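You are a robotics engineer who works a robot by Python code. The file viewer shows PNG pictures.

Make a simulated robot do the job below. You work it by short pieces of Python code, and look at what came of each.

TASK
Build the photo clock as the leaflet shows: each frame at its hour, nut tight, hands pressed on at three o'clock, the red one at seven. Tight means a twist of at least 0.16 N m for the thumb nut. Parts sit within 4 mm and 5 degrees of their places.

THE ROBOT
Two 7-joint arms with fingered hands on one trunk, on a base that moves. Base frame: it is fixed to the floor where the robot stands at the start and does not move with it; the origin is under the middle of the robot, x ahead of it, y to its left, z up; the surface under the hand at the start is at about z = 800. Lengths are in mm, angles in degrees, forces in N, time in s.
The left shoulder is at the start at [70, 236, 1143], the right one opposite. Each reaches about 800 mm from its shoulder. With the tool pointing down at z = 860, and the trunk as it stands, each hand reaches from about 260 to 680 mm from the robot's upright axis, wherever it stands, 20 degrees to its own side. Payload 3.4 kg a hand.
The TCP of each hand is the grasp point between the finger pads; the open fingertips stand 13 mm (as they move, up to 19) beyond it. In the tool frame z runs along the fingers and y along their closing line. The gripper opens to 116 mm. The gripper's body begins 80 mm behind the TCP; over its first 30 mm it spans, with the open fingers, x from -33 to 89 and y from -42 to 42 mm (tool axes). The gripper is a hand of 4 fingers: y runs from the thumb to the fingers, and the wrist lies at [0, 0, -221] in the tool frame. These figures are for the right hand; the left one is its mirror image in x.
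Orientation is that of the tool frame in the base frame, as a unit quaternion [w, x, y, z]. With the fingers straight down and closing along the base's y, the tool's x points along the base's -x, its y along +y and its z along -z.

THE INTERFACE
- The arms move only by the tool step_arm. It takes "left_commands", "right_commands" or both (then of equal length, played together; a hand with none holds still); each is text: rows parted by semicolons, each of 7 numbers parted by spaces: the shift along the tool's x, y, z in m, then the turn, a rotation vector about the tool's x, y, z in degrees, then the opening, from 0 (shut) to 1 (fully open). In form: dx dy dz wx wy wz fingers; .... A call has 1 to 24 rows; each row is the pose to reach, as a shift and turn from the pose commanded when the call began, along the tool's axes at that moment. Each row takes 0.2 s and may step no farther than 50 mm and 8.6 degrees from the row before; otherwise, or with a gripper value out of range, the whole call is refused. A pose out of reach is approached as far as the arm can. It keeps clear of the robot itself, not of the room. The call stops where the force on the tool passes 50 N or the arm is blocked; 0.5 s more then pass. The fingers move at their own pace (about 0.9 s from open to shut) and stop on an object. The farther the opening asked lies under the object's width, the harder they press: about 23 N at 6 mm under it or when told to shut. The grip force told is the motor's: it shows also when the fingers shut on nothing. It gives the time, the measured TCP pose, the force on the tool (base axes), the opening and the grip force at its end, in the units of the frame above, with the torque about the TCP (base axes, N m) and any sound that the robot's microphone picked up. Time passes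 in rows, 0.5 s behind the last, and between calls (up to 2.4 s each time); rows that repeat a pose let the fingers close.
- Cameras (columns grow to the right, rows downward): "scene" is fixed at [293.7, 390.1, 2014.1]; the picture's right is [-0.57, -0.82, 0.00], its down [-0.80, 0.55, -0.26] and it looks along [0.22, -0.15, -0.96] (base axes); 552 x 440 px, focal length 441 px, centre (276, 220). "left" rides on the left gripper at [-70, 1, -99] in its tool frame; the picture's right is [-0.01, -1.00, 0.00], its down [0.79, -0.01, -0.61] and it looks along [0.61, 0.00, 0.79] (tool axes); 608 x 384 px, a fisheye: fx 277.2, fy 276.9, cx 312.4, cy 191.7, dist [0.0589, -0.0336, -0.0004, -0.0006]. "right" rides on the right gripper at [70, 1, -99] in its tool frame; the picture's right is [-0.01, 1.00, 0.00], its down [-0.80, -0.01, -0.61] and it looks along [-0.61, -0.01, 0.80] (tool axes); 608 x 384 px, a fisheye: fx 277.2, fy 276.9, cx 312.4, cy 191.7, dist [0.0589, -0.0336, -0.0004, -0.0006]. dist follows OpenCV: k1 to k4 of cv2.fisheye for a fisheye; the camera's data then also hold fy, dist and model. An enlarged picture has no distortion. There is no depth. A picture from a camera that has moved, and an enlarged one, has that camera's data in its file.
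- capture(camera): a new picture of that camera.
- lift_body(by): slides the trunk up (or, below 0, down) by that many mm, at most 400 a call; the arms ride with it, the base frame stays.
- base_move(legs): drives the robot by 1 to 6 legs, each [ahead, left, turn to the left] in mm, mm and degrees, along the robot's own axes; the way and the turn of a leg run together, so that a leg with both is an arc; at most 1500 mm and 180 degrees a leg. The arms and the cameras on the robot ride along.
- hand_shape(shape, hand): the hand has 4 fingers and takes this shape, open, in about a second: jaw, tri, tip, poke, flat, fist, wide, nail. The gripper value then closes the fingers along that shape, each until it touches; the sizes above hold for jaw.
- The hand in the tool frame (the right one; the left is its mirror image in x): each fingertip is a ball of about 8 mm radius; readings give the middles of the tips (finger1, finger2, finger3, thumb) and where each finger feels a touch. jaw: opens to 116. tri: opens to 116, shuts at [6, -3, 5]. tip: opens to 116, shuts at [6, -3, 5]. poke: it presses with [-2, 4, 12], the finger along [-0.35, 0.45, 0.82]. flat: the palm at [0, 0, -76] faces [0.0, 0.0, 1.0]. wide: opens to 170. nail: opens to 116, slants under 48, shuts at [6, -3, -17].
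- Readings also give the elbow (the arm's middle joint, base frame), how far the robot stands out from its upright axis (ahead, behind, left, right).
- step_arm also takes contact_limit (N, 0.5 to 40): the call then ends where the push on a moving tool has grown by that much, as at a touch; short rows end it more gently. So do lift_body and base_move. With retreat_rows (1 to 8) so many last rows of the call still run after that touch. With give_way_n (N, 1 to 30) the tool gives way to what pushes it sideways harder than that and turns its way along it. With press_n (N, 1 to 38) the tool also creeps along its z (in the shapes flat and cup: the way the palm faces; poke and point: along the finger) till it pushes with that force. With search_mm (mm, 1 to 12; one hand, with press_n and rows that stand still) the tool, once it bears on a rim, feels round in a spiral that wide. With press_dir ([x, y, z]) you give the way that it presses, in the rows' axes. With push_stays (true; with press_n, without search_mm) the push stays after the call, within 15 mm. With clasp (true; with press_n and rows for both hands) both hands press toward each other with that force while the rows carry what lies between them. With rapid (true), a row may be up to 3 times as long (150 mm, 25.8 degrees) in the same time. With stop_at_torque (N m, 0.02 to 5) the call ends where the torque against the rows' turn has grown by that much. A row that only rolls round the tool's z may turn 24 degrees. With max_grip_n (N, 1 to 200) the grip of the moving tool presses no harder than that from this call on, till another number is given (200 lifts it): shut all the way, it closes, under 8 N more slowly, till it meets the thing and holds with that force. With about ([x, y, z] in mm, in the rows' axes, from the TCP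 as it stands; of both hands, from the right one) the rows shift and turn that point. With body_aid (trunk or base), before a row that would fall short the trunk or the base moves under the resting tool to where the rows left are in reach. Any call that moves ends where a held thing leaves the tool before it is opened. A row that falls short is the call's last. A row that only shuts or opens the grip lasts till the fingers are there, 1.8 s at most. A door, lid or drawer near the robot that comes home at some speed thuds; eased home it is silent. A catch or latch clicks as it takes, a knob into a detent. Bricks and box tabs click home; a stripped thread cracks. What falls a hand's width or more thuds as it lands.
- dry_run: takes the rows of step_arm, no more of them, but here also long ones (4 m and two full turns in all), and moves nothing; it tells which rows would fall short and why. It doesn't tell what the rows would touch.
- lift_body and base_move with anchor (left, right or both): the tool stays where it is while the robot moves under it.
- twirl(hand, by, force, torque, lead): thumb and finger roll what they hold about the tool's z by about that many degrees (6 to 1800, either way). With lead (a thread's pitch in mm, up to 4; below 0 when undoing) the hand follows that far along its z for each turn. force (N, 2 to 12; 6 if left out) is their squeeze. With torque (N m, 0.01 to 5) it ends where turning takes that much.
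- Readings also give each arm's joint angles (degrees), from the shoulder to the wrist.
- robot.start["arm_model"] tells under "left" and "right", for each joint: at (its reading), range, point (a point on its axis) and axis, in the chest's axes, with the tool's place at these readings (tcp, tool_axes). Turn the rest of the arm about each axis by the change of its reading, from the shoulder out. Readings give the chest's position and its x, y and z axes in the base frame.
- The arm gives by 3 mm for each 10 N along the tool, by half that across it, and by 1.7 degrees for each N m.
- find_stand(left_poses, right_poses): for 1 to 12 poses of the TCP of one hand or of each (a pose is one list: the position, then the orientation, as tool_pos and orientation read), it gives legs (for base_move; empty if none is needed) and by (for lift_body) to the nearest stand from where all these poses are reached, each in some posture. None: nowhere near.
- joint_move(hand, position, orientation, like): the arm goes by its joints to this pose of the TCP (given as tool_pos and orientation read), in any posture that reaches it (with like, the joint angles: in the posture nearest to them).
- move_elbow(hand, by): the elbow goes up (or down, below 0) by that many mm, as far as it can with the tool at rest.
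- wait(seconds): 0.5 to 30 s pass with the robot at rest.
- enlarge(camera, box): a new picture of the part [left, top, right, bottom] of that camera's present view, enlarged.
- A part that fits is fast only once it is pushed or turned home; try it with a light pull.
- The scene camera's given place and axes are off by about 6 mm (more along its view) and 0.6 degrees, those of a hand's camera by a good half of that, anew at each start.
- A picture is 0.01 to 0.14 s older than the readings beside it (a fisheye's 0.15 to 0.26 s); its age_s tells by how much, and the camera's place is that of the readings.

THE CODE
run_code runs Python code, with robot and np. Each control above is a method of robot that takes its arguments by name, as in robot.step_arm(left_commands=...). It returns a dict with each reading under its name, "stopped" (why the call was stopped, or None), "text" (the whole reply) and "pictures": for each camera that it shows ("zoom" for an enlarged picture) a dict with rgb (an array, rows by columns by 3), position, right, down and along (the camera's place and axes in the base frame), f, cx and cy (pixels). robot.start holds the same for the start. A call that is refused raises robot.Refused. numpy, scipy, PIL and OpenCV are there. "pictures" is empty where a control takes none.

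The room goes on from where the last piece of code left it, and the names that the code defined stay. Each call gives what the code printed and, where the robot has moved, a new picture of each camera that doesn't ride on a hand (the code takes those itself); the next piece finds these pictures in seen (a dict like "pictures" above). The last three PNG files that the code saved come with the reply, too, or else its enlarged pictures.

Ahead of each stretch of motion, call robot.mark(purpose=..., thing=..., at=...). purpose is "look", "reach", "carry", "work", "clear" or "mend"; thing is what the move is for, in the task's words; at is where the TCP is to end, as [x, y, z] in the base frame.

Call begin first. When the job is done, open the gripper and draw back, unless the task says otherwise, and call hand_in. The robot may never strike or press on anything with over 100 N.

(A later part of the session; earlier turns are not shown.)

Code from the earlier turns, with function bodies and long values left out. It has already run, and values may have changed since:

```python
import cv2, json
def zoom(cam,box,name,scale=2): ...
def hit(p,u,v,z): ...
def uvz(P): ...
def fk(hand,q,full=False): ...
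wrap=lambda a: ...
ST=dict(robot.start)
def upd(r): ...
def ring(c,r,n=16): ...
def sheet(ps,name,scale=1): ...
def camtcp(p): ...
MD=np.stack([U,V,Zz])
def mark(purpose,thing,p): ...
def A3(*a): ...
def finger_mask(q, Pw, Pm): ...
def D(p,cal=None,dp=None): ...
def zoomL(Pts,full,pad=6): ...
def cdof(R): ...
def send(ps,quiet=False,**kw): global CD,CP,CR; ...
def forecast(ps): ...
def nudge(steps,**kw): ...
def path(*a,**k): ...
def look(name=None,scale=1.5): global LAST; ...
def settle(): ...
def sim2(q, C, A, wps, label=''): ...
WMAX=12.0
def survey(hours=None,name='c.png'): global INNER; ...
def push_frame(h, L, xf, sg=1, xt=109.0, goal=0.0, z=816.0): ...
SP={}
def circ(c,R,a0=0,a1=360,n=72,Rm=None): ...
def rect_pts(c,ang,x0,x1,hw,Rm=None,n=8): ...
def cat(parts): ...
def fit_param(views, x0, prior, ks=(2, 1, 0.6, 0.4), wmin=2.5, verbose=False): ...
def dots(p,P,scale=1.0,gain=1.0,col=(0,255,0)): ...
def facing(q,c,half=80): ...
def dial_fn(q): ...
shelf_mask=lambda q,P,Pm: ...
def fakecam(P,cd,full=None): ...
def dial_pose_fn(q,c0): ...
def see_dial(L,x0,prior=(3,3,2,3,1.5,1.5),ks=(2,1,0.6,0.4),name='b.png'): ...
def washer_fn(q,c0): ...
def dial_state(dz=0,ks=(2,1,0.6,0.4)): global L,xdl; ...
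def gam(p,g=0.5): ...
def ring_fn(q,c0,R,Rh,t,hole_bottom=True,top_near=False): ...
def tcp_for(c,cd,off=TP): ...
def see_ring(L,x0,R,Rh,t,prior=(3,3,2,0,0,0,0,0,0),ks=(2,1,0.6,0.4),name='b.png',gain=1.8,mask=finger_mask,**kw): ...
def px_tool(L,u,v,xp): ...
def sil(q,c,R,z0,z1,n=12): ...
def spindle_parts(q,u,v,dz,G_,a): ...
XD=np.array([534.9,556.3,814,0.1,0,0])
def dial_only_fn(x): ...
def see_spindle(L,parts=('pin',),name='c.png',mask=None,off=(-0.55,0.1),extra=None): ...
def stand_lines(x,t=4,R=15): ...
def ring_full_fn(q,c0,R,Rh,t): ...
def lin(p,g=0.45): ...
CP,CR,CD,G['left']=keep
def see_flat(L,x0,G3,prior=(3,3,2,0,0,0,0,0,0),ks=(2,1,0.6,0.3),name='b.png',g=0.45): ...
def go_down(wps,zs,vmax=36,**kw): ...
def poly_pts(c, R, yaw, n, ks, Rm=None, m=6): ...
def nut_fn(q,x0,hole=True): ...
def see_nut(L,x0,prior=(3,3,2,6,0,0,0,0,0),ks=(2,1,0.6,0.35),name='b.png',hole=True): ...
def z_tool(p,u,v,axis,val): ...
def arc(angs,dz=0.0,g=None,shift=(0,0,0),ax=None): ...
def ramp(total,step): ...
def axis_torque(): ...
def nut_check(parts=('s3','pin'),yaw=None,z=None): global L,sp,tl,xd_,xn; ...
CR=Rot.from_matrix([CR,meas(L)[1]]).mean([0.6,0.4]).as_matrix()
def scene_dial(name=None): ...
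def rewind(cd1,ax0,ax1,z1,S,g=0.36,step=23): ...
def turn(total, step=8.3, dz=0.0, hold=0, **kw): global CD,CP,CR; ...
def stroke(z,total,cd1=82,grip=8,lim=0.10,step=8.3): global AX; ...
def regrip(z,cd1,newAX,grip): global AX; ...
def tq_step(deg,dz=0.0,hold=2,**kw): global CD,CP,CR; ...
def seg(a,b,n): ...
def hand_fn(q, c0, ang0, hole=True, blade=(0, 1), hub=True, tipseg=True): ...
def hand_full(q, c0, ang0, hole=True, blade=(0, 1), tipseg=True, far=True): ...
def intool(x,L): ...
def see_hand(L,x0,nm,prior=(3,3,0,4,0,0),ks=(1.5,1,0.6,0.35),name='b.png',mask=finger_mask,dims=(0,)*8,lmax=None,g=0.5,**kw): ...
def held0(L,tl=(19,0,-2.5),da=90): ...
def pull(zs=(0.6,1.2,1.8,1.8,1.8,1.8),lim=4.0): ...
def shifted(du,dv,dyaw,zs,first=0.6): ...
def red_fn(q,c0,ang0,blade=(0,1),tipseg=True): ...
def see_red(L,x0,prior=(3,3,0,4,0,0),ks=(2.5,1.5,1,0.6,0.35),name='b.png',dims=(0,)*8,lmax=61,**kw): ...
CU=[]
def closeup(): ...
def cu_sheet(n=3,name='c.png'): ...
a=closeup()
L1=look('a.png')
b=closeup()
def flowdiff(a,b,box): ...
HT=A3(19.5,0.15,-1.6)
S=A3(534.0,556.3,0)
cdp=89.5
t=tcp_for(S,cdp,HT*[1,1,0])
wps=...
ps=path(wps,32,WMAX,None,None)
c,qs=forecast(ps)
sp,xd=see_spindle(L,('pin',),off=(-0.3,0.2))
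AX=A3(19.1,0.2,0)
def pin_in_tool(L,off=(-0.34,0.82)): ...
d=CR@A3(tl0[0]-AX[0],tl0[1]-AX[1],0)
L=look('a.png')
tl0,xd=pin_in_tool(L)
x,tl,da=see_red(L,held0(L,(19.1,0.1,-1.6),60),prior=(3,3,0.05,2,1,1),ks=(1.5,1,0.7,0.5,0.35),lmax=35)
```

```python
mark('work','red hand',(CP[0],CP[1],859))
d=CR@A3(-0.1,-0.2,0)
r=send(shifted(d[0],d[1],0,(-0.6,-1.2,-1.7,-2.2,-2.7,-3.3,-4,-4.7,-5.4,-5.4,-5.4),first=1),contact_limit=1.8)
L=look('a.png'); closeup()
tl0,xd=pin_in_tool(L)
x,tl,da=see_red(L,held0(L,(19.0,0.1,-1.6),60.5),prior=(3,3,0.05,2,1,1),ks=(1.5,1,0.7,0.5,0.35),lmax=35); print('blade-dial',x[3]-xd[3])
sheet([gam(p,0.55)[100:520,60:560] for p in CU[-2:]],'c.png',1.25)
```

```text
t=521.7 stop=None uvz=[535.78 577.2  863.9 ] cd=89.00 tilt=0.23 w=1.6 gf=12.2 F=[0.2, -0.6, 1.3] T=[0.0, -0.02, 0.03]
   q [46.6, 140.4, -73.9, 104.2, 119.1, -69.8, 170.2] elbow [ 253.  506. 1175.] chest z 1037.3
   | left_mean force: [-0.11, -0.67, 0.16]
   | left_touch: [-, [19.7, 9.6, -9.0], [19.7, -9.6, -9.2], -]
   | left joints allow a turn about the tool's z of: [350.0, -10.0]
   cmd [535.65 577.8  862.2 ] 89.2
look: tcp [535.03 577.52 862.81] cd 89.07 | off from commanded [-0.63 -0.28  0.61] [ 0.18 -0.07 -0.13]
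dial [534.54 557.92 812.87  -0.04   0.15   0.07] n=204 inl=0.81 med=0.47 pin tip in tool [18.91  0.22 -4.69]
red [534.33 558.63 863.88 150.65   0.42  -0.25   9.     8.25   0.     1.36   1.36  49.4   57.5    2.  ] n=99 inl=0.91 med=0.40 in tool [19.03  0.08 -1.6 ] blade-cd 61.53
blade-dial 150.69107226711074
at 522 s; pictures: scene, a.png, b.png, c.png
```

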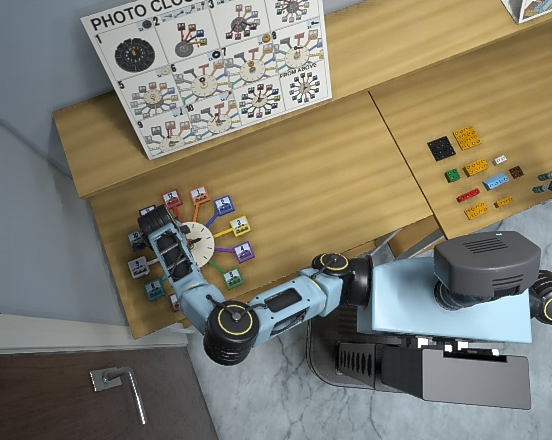

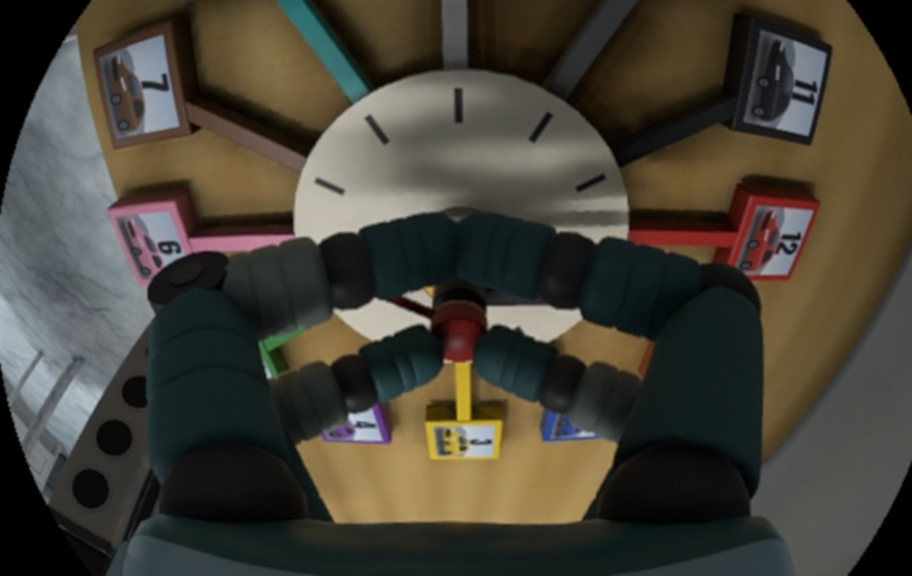

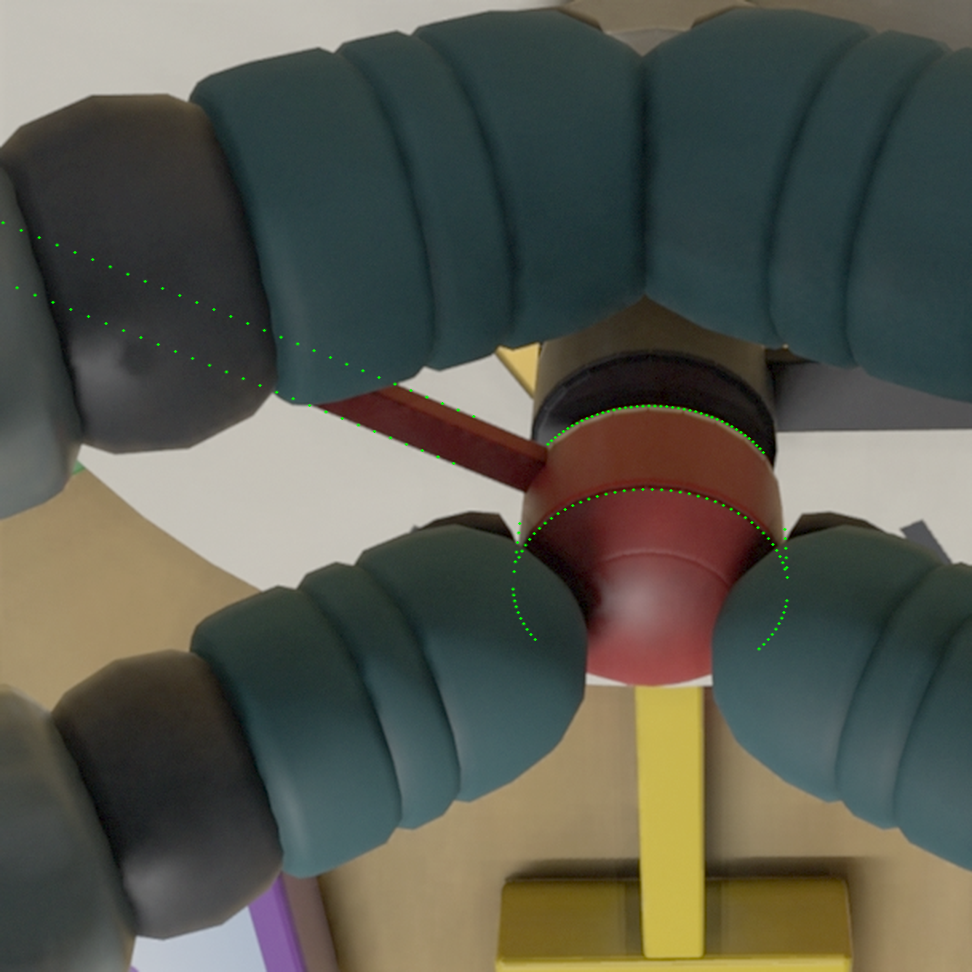

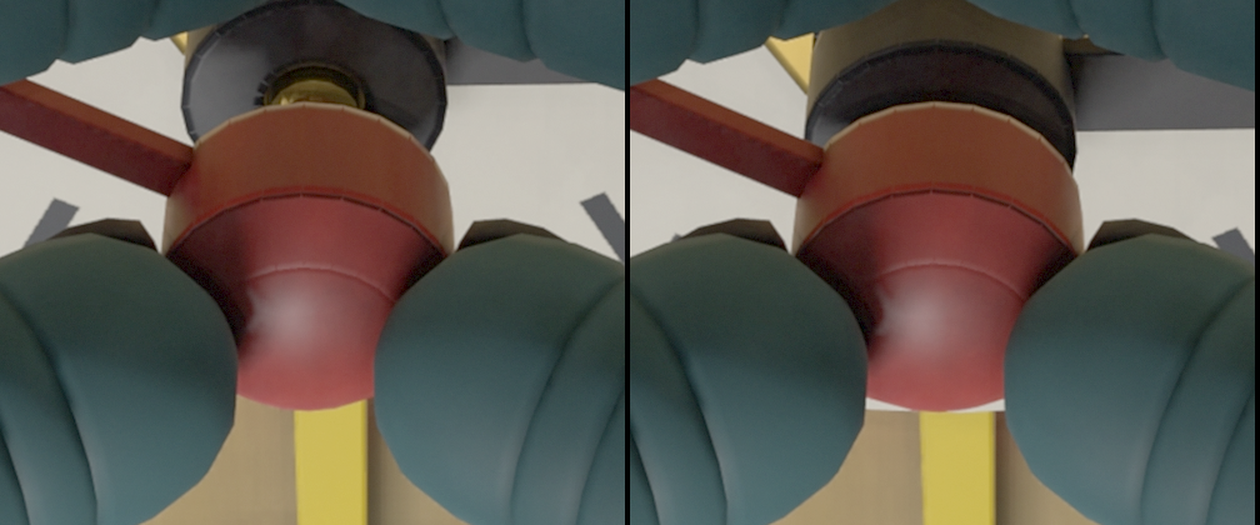

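```python
r=send(shifted(0,0,-0.5,(-0.8,-1.7,-2.5,-3.2,-3.8,-4.4,-5,-5.6,-6.2,-6.8,-6.8,-6.8),first=1),contact_limit=5.0)
snapped='snap' in r['text']; closeup()
if snapped: r=pull(lim=3.2)
L=look('a.png'); closeup()
tl0,xd=pin_in_tool(L)
x,tl,da=see_red(L,held0(L,(19.0,0.1,-1.6),61),prior=(3,3,0.05,2,1,1),ks=(1.5,1,0.7,0.5,0.35),lmax=35); print('blade-dial',x[3]-xd[3],'above seat',x[2]-(xd[2]-814)-861.6)
sheet([gam(p,0.55)[100:520,60:560] for p in CU[-3:]],'c.png',1.05)
```

```text
t=524.5 stop=stopped in row 11 (left hand): the force on the tool changed by as much as was asked; the commanded pose now lies on the row's line, as far along as the tool got uvz=[535.25 576.79 859.7 ] cd=88.75 tilt=0.16 w=1.6 gf=12.1 F=[1.4, -1.2, 0.8] T=[-0.04, -0.02, -0.01]
   q [46.6, 140.1, -74.4, 104.4, 118.9, -69.2, 169.9] elbow [ 253.  507. 1174.] chest z 1037.2
   | left_touch: [-, [20.4, 8.9, -8.4], [20.6, -8.7, -9.6], -]
   | left joints allow a turn about the tool's z of: [350.0, -20.0]
   | heard: snap
   | stopped in row 11 (left hand): the force on the tool changed by as much as was asked; the commanded pose now lies on the row's line, as far along as the tool got
   cmd [535.25 576.79 859.7 ] 88.75
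t=525.8 stop=None uvz=[535.35 576.81 859.9 ] cd=88.75 tilt=0.32 w=1.6 gf=11.8 F=[1.1, -2.8, -1.2] T=[0.04, -0.03, 0.06]
   q [46.5, 140.1, -74.4, 104.5, 118.8, -69.2, 170.0] elbow [ 253.  507. 1174.] chest z 1037.3
   | left_mean force: [0.04, -2.01, -1.53]
   | left_touch: [-, [20.2, 9.7, -8.9], [20.4, -9.2, -9.3], -]
   | left joints allow a turn about the tool's z of: [350.0, -20.0]
   cmd [535.25 576.79 861.5 ] 88.7
look: tcp [535.28 577.42 859.  ] cd 88.69 | off from commanded [ 0.03  0.63 -2.5 ] [ 0.25 -0.07 -0.01]
dial [535.16 558.48 813.62  -0.01  -0.01  -0.01] n=200 inl=0.79 med=0.54 pin tip in tool [18.36 -0.02 -9.17]
red [534.73 558.8  860.15 150.13  -0.34  -1.14   9.     8.25   0.     1.36   1.36  49.4   57.5    2.  ] n=98 inl=0.91 med=0.42 in tool [18.88  0.07 -1.6 ] blade-cd 61.48
blade-dial 150.14535426946333 above seat -1.072419858741796
at 526 s; pictures: scene, a.png, b.png, c.png
```

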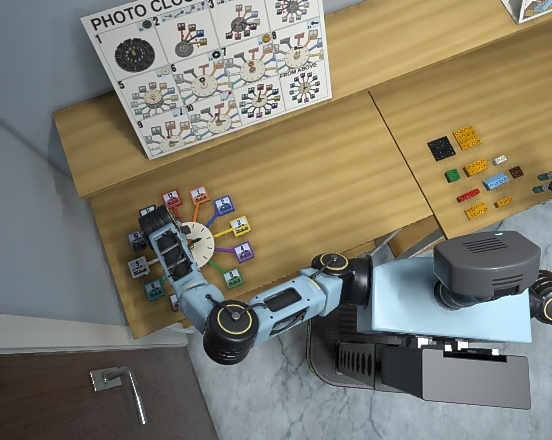

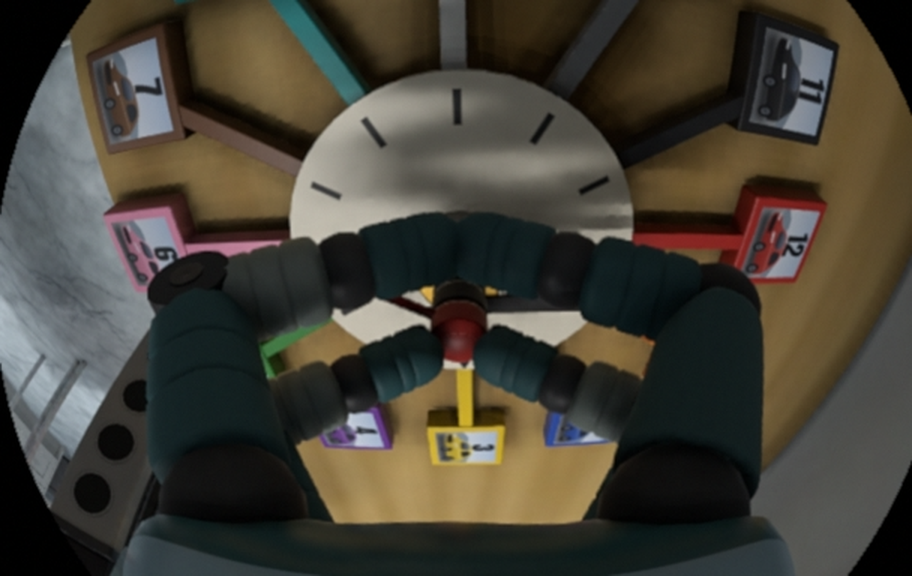

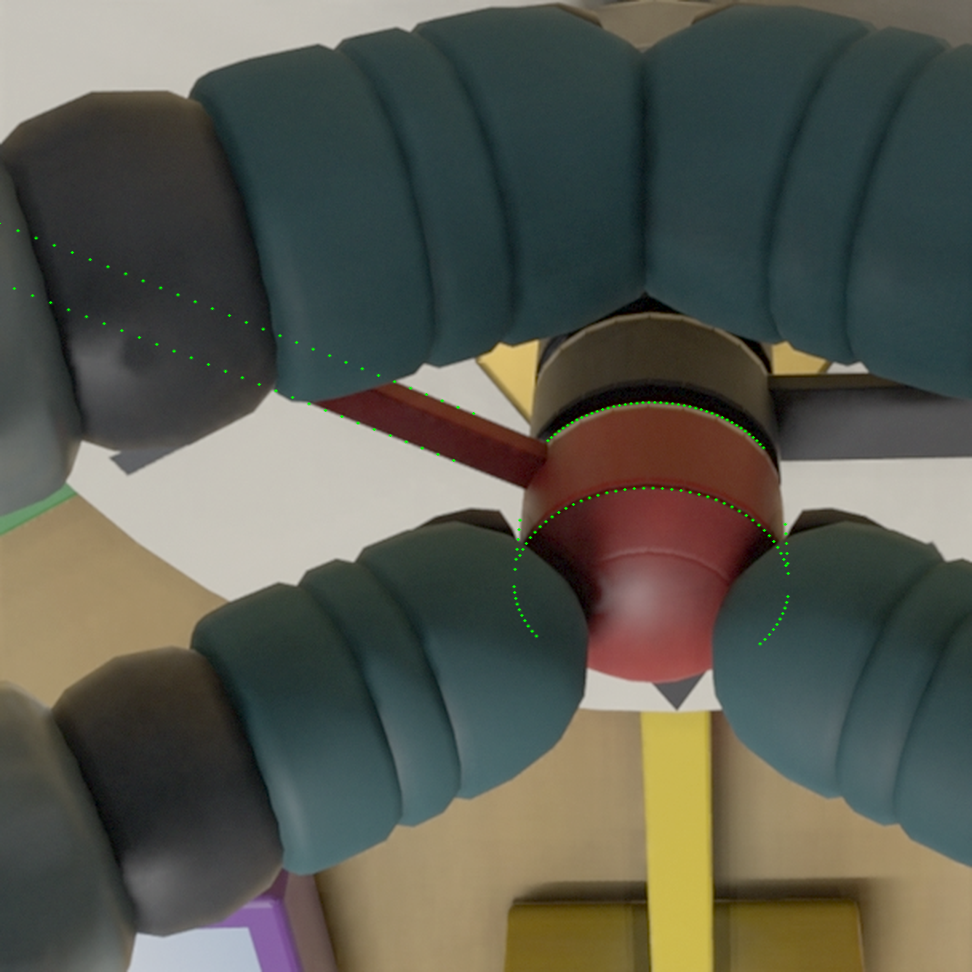

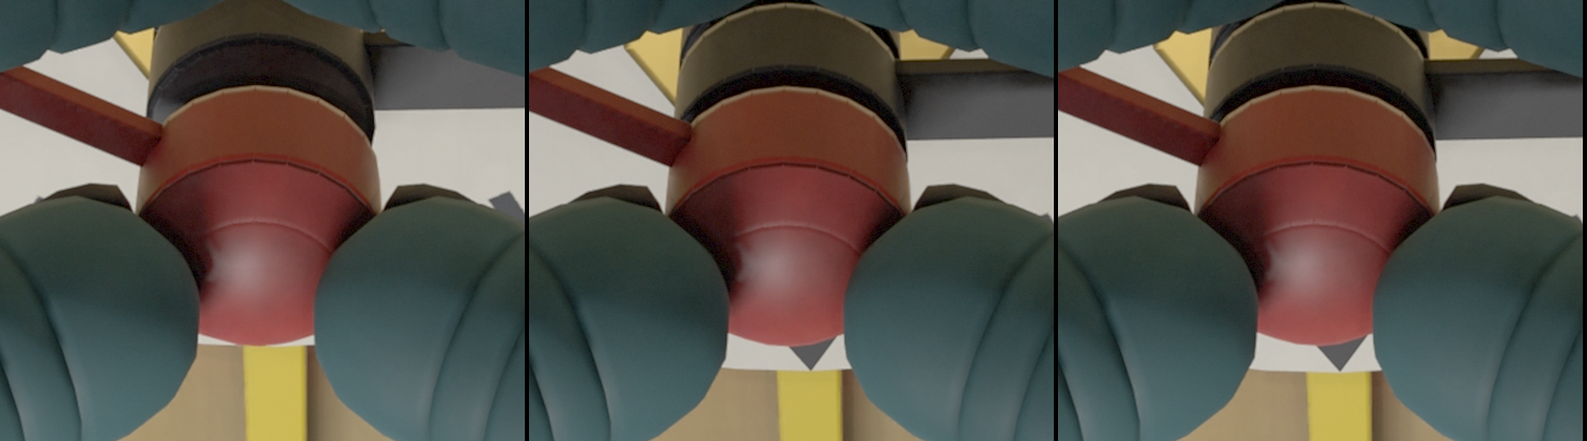

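```python
q0=ST['left_joint angles']; C=uvz(ST['chest position']); A=MD@np.array(ST['chest axes']).T; cam=A3(209,435,2016)
import io,contextlib
for T in((520,300,900,30),(540,200,890,0),(540,120,880,-20),(560,60,870,-30),(480,150,900,-10),(450,60,900,-30),(560,0,870,-40)):
    with contextlib.redirect_stdout(io.StringIO()): qq=sim2(q0,C,A,[(535,575,895,88),(535,450,900,55),T])
    J=fk('left',qq,True)[2]@A.T+C; dmin=1e9
    for a,b,rad in((J[1],J[3],60),(J[3],J[5],55)):
        for s in np.linspace(0,1,12):
            X=a+(b-a)*s; k=(cam[2]-812)/(cam[2]-X[2]); Y=cam+(X-cam)*k; dmin=min(dmin,np.linalg.norm(Y[:2]-XD[:2])-rad*k)
    print(T,'q',qq.round(),'elbow',J[3].round(),'free radius',round(dmin))
```

```text
(520, 300, 900, 30) q [ 42. 129. -35. 139. 119. -77. 169.] elbow [ 304.  509. 1174.] free radius 69
(540, 200, 890, 0) q [ -3. 109.  13. 134. 111. -84. 163.] elbow [ 428.  483. 1133.] free radius -19
(540, 120, 880, -20) q [-27. 129.  34. 128. 118. -70. 151.] elbow [ 467.  402. 1191.] free radius 89
(560, 60, 870, -30) q [-40. 140.  42. 116. 121. -67. 142.] elbow [ 495.  339. 1196.] free radius 189
(480, 150, 900, -10) q [-11. 123.  28. 141. 122. -74. 166.] elbow [ 432.  443. 1189.] free radius 22
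(450, 60, 900, -30) q [-30. 142.  50. 133. 128. -66. 158.] elbow [ 466.  346. 1226.] free radius 174
(560, 0, 870, -40) q [-56. 145.  60. 106. 115. -75. 138.] elbow [ 526.  295. 1160.] free radius 239
at 526 s; pictures: none, as the robot has not moved
```

```python
T=(555,70,870,-70)
mark('clear','red hand',T[:3])
r=nudge([(0,0,-0.6,0,0.3)],quiet=True); print(ST['left_fingertips'],r['text'].count('heard'))
assert not r['stopped'] and min(abs(t[1]) for t in ST['left_fingertips'])>20
wps=[(CP[0],CP[1],874,CD,0.3),(CP[0],CP[1]-8,888,CD-3,0.3),(540,470,892,55,0.6),(550,260,880,-10,1.0),(*T,1.0)]
ps=path(wps,44,WMAX,None,None); c,qs=forecast(ps); assert c>8
r=send(ps); settle()
p=zoom('scene',[120,180,260,315],'a.png',2); p=zoom('scene',[163,217,218,272],'b.png',2); SP['final']=p
```

```text
[[-19.0, 24.1, -17.1], [19.0, 25.4, -16.8], [19.5, -24.7, -17.6], [-18.6, -25.3, -17.4]] 0
forecast: rows 24 shelf clearance 52 at [ 555.   76. 1092.] max v 610 q7 112..169 end q [  65.   47.  -51.  119.   84. -115.  112.] elbow [537. 347. 966.] err 0.1
t=532.1 stop=None uvz=[554.66  70.09 867.2 ] cd=-69.74 tilt=0.16 w=116.2 gf=0.0 F=[0.8, -0.6, 0.8] T=[-0.03, 0.01, 0.09]
   q [78.0, 52.6, -66.7, 118.9, 90.2, -105.6, 112.8] elbow [ 537.  362. 1006.] chest z 1036.7
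   | left joints allow a turn about the tool's z of: [280.0, -60.0]
   cmd [555.  70. 870.] -70.0
at 533 s; pictures: scene, a.png, b.png
```

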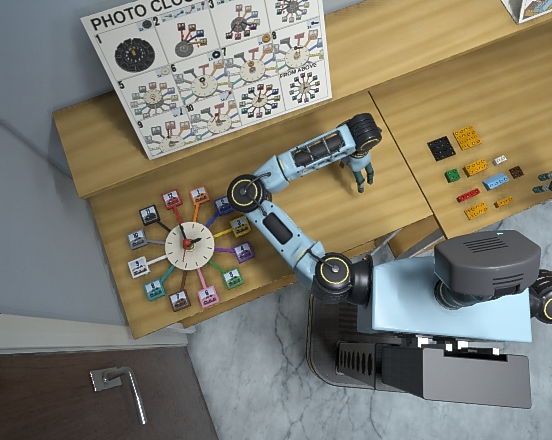

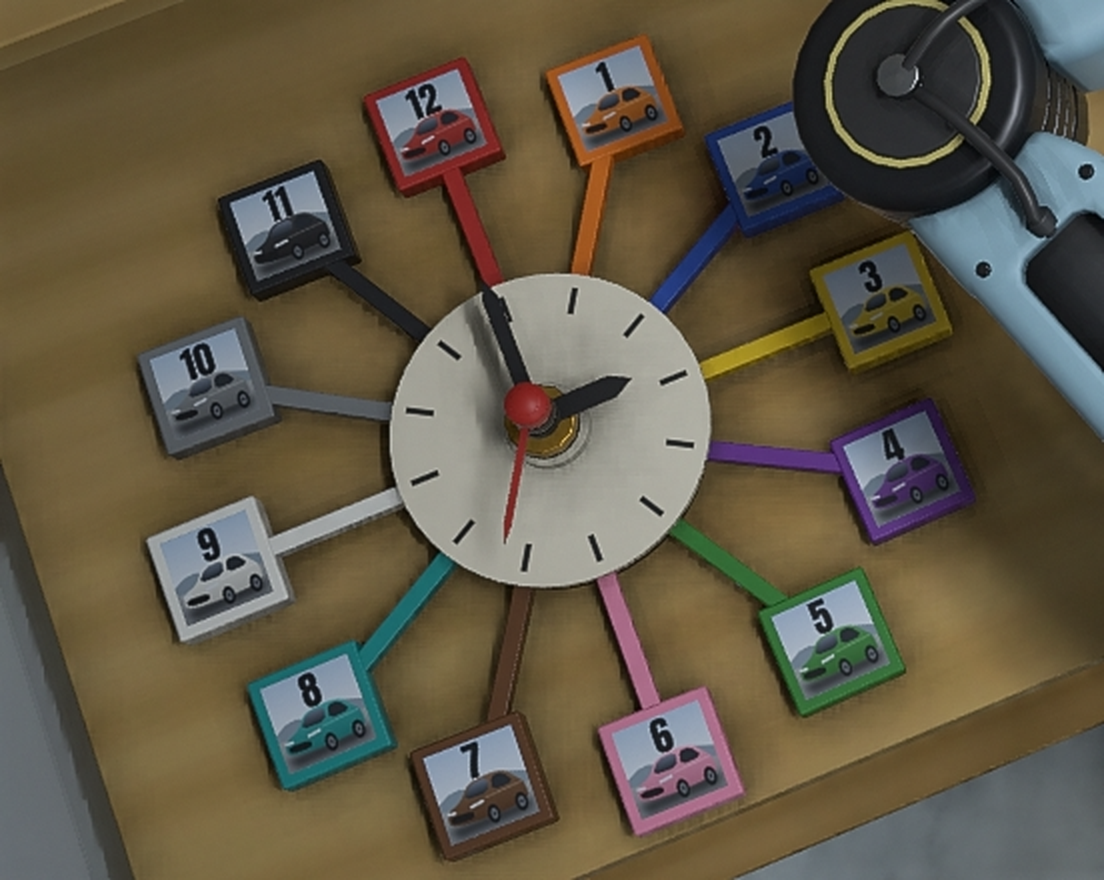

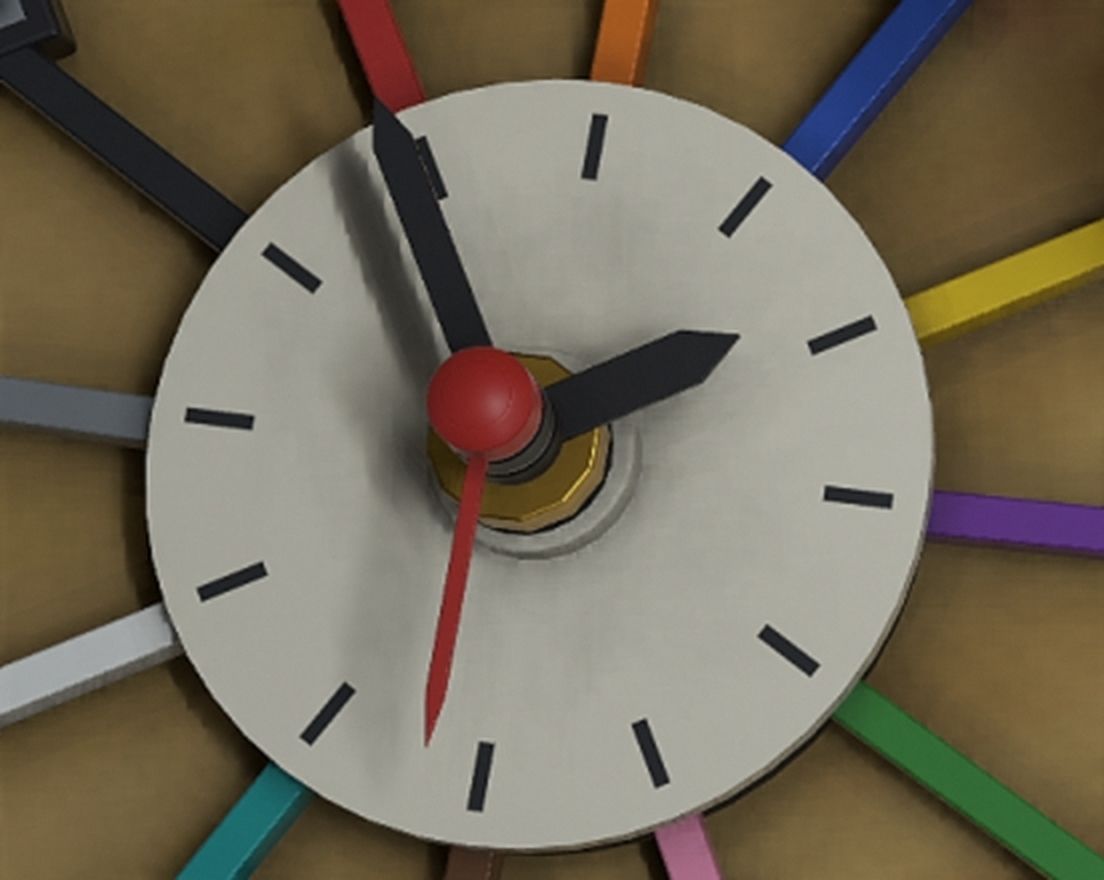

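```python
xd=scene_dial(); q=D(SP['final'])
for nm,(a,b),z,want in(('hour',(740,335),843.8,-90),('minute',(374,99),853.8,0),('red',(427,747),863,150)):
    P=hit(q,a/2,b/2,z); d=P[:2]-xd[:2]-[-0.4,0.5]; print(nm,'length',np.linalg.norm(d).round(1),'off by',round(wrap(np.degrees(np.arctan2(d[1],d[0]))-xd[3]-want),1))
out=survey()
p=zoom('scene',[80,0,215,108],'a.png',2); p=zoom('scene',[200,0,335,108],'b.png',2); p=zoom('scene',[115,60,335,165],'c.png',2)
print(ST['right_gripper_width'],uvz(ST['right_tool_pos']).round(),ST['left_gripper_width'])
```

```text
scene dial [534.81 556.14 814.    -0.08   0.     0.  ] n=356 inl=0.97 med=0.42
hour length 41.8 off by 0.9
minute length 60.8 off by 0.5
red length 57.6 off by 0.2
frame 12: head radial 0.1 across 0.4 turn 0.2  n=180 inl=1.00 med=0.26
frame 1: head radial 0.5 across -1.7 turn -1.0  n=180 inl=1.00 med=0.26
frame 2: head radial 0.5 across -1.2 turn -0.4  n=152 inl=0.93 med=0.13
frame 3: head radial 1.0 across -0.7 turn -0.4  n=180 inl=1.00 med=0.27
frame 4: head radial 1.1 across 2.0 turn 1.1  n=180 inl=1.00 med=0.12
frame 5: head radial 1.0 across 2.0 turn 1.0  n=180 inl=1.00 med=0.18
frame 6: head radial -0.3 across -2.2 turn -1.4  n=180 inl=0.97 med=0.46
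frame 7: head radial 0.4 across -2.5 turn -1.7  n=180 inl=1.00 med=0.16
frame 9: head radial -0.6 across 0.2 turn -0.2  n=180 inl=0.97 med=0.43
frame 10: head radial 0.3 across -2.4 turn -1.6  n=176 inl=0.88 med=0.73
frame 8: head radial -0.1 across 0.1 turn 0.1  n=180 inl=0.99 med=0.32
frame 11: head radial 0.3 across -0.7 turn -0.5  n=180 inl=1.00 med=0.18
115.8 [ 247. -351.  992.] 116.2
at 533 s; pictures: a.png, b.png, c.png
```

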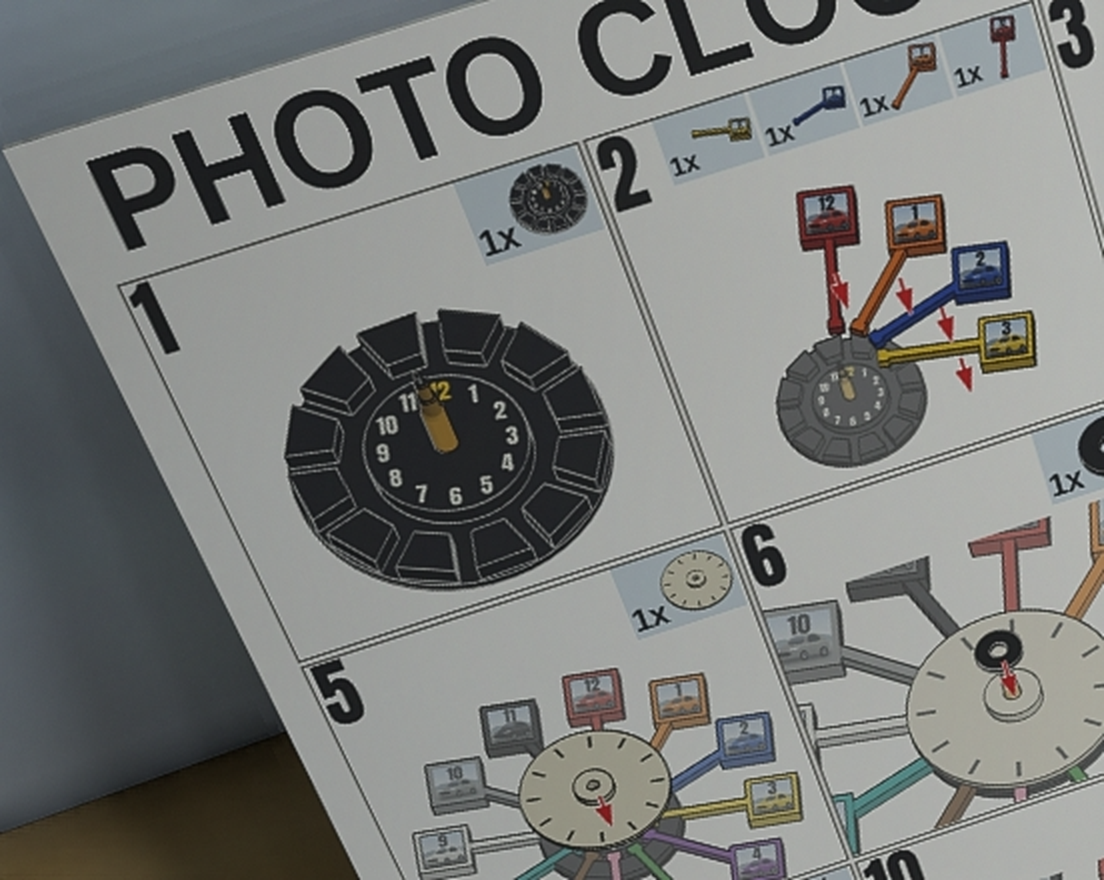

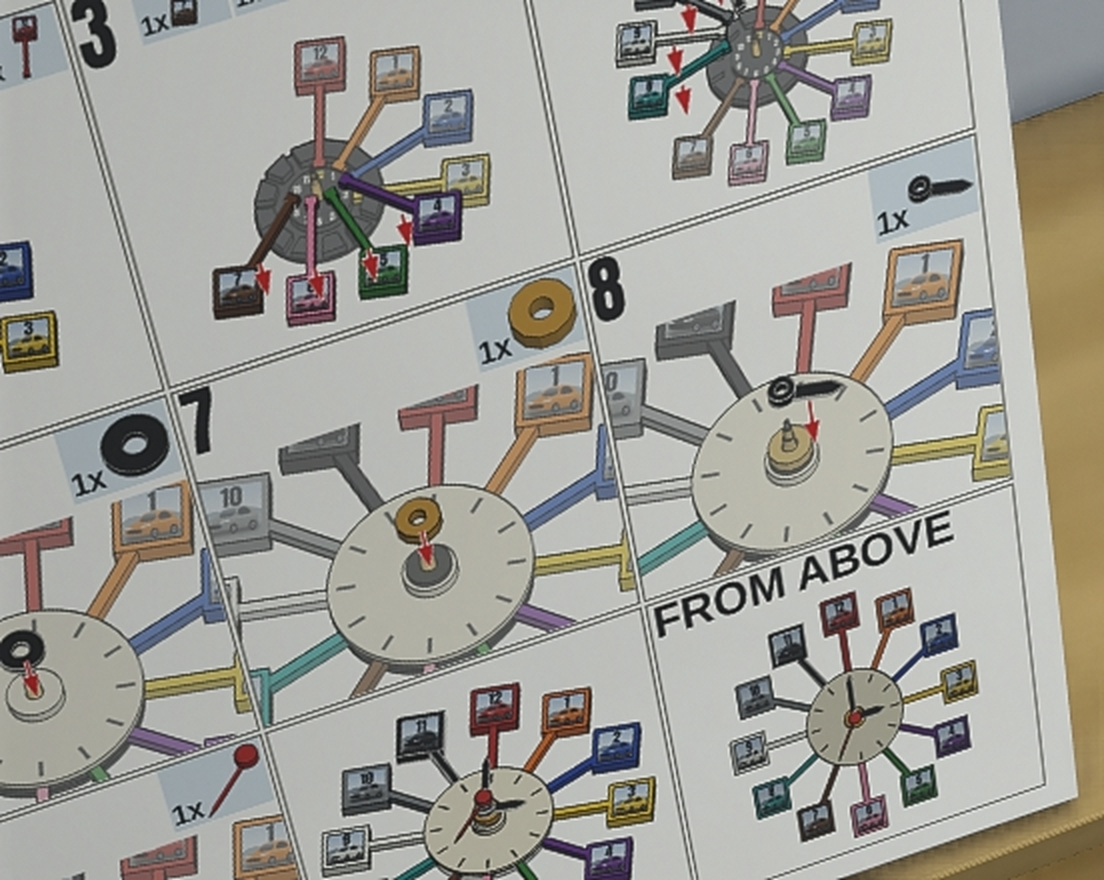

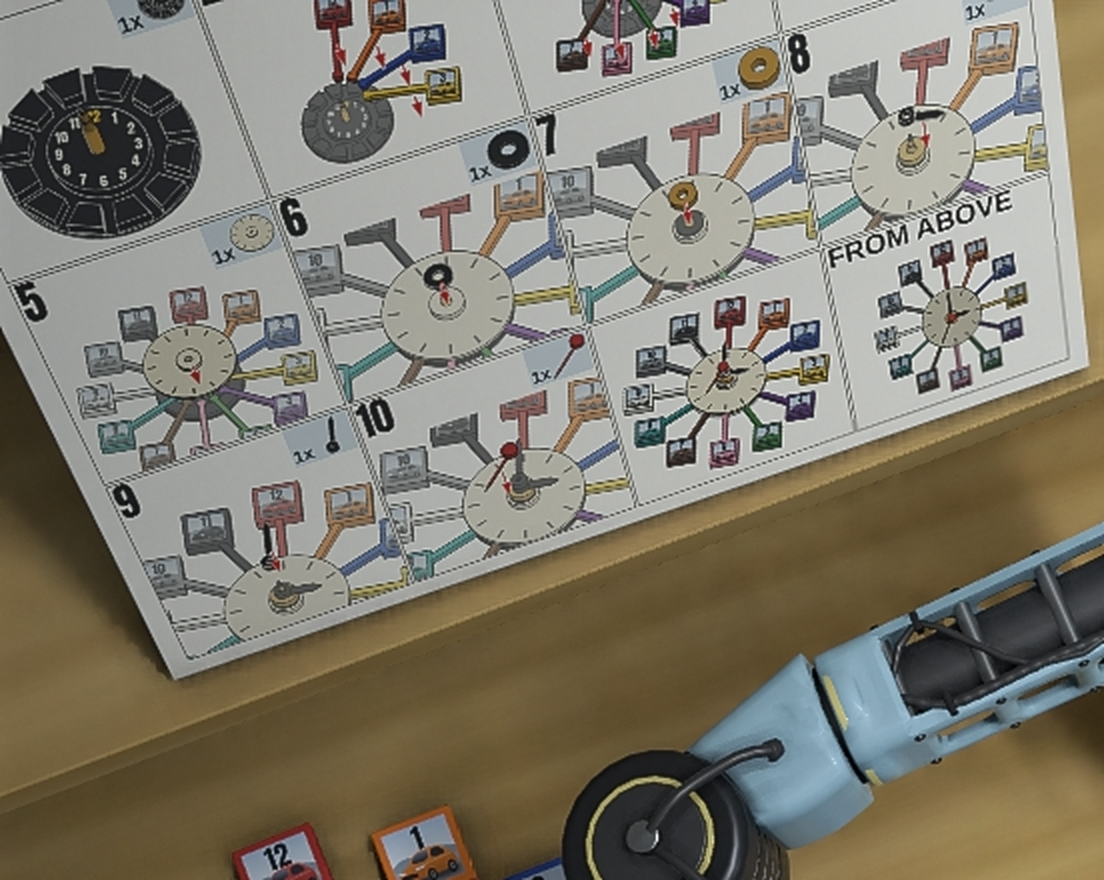

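Request:
hand_in()

```text
Handed in.
```

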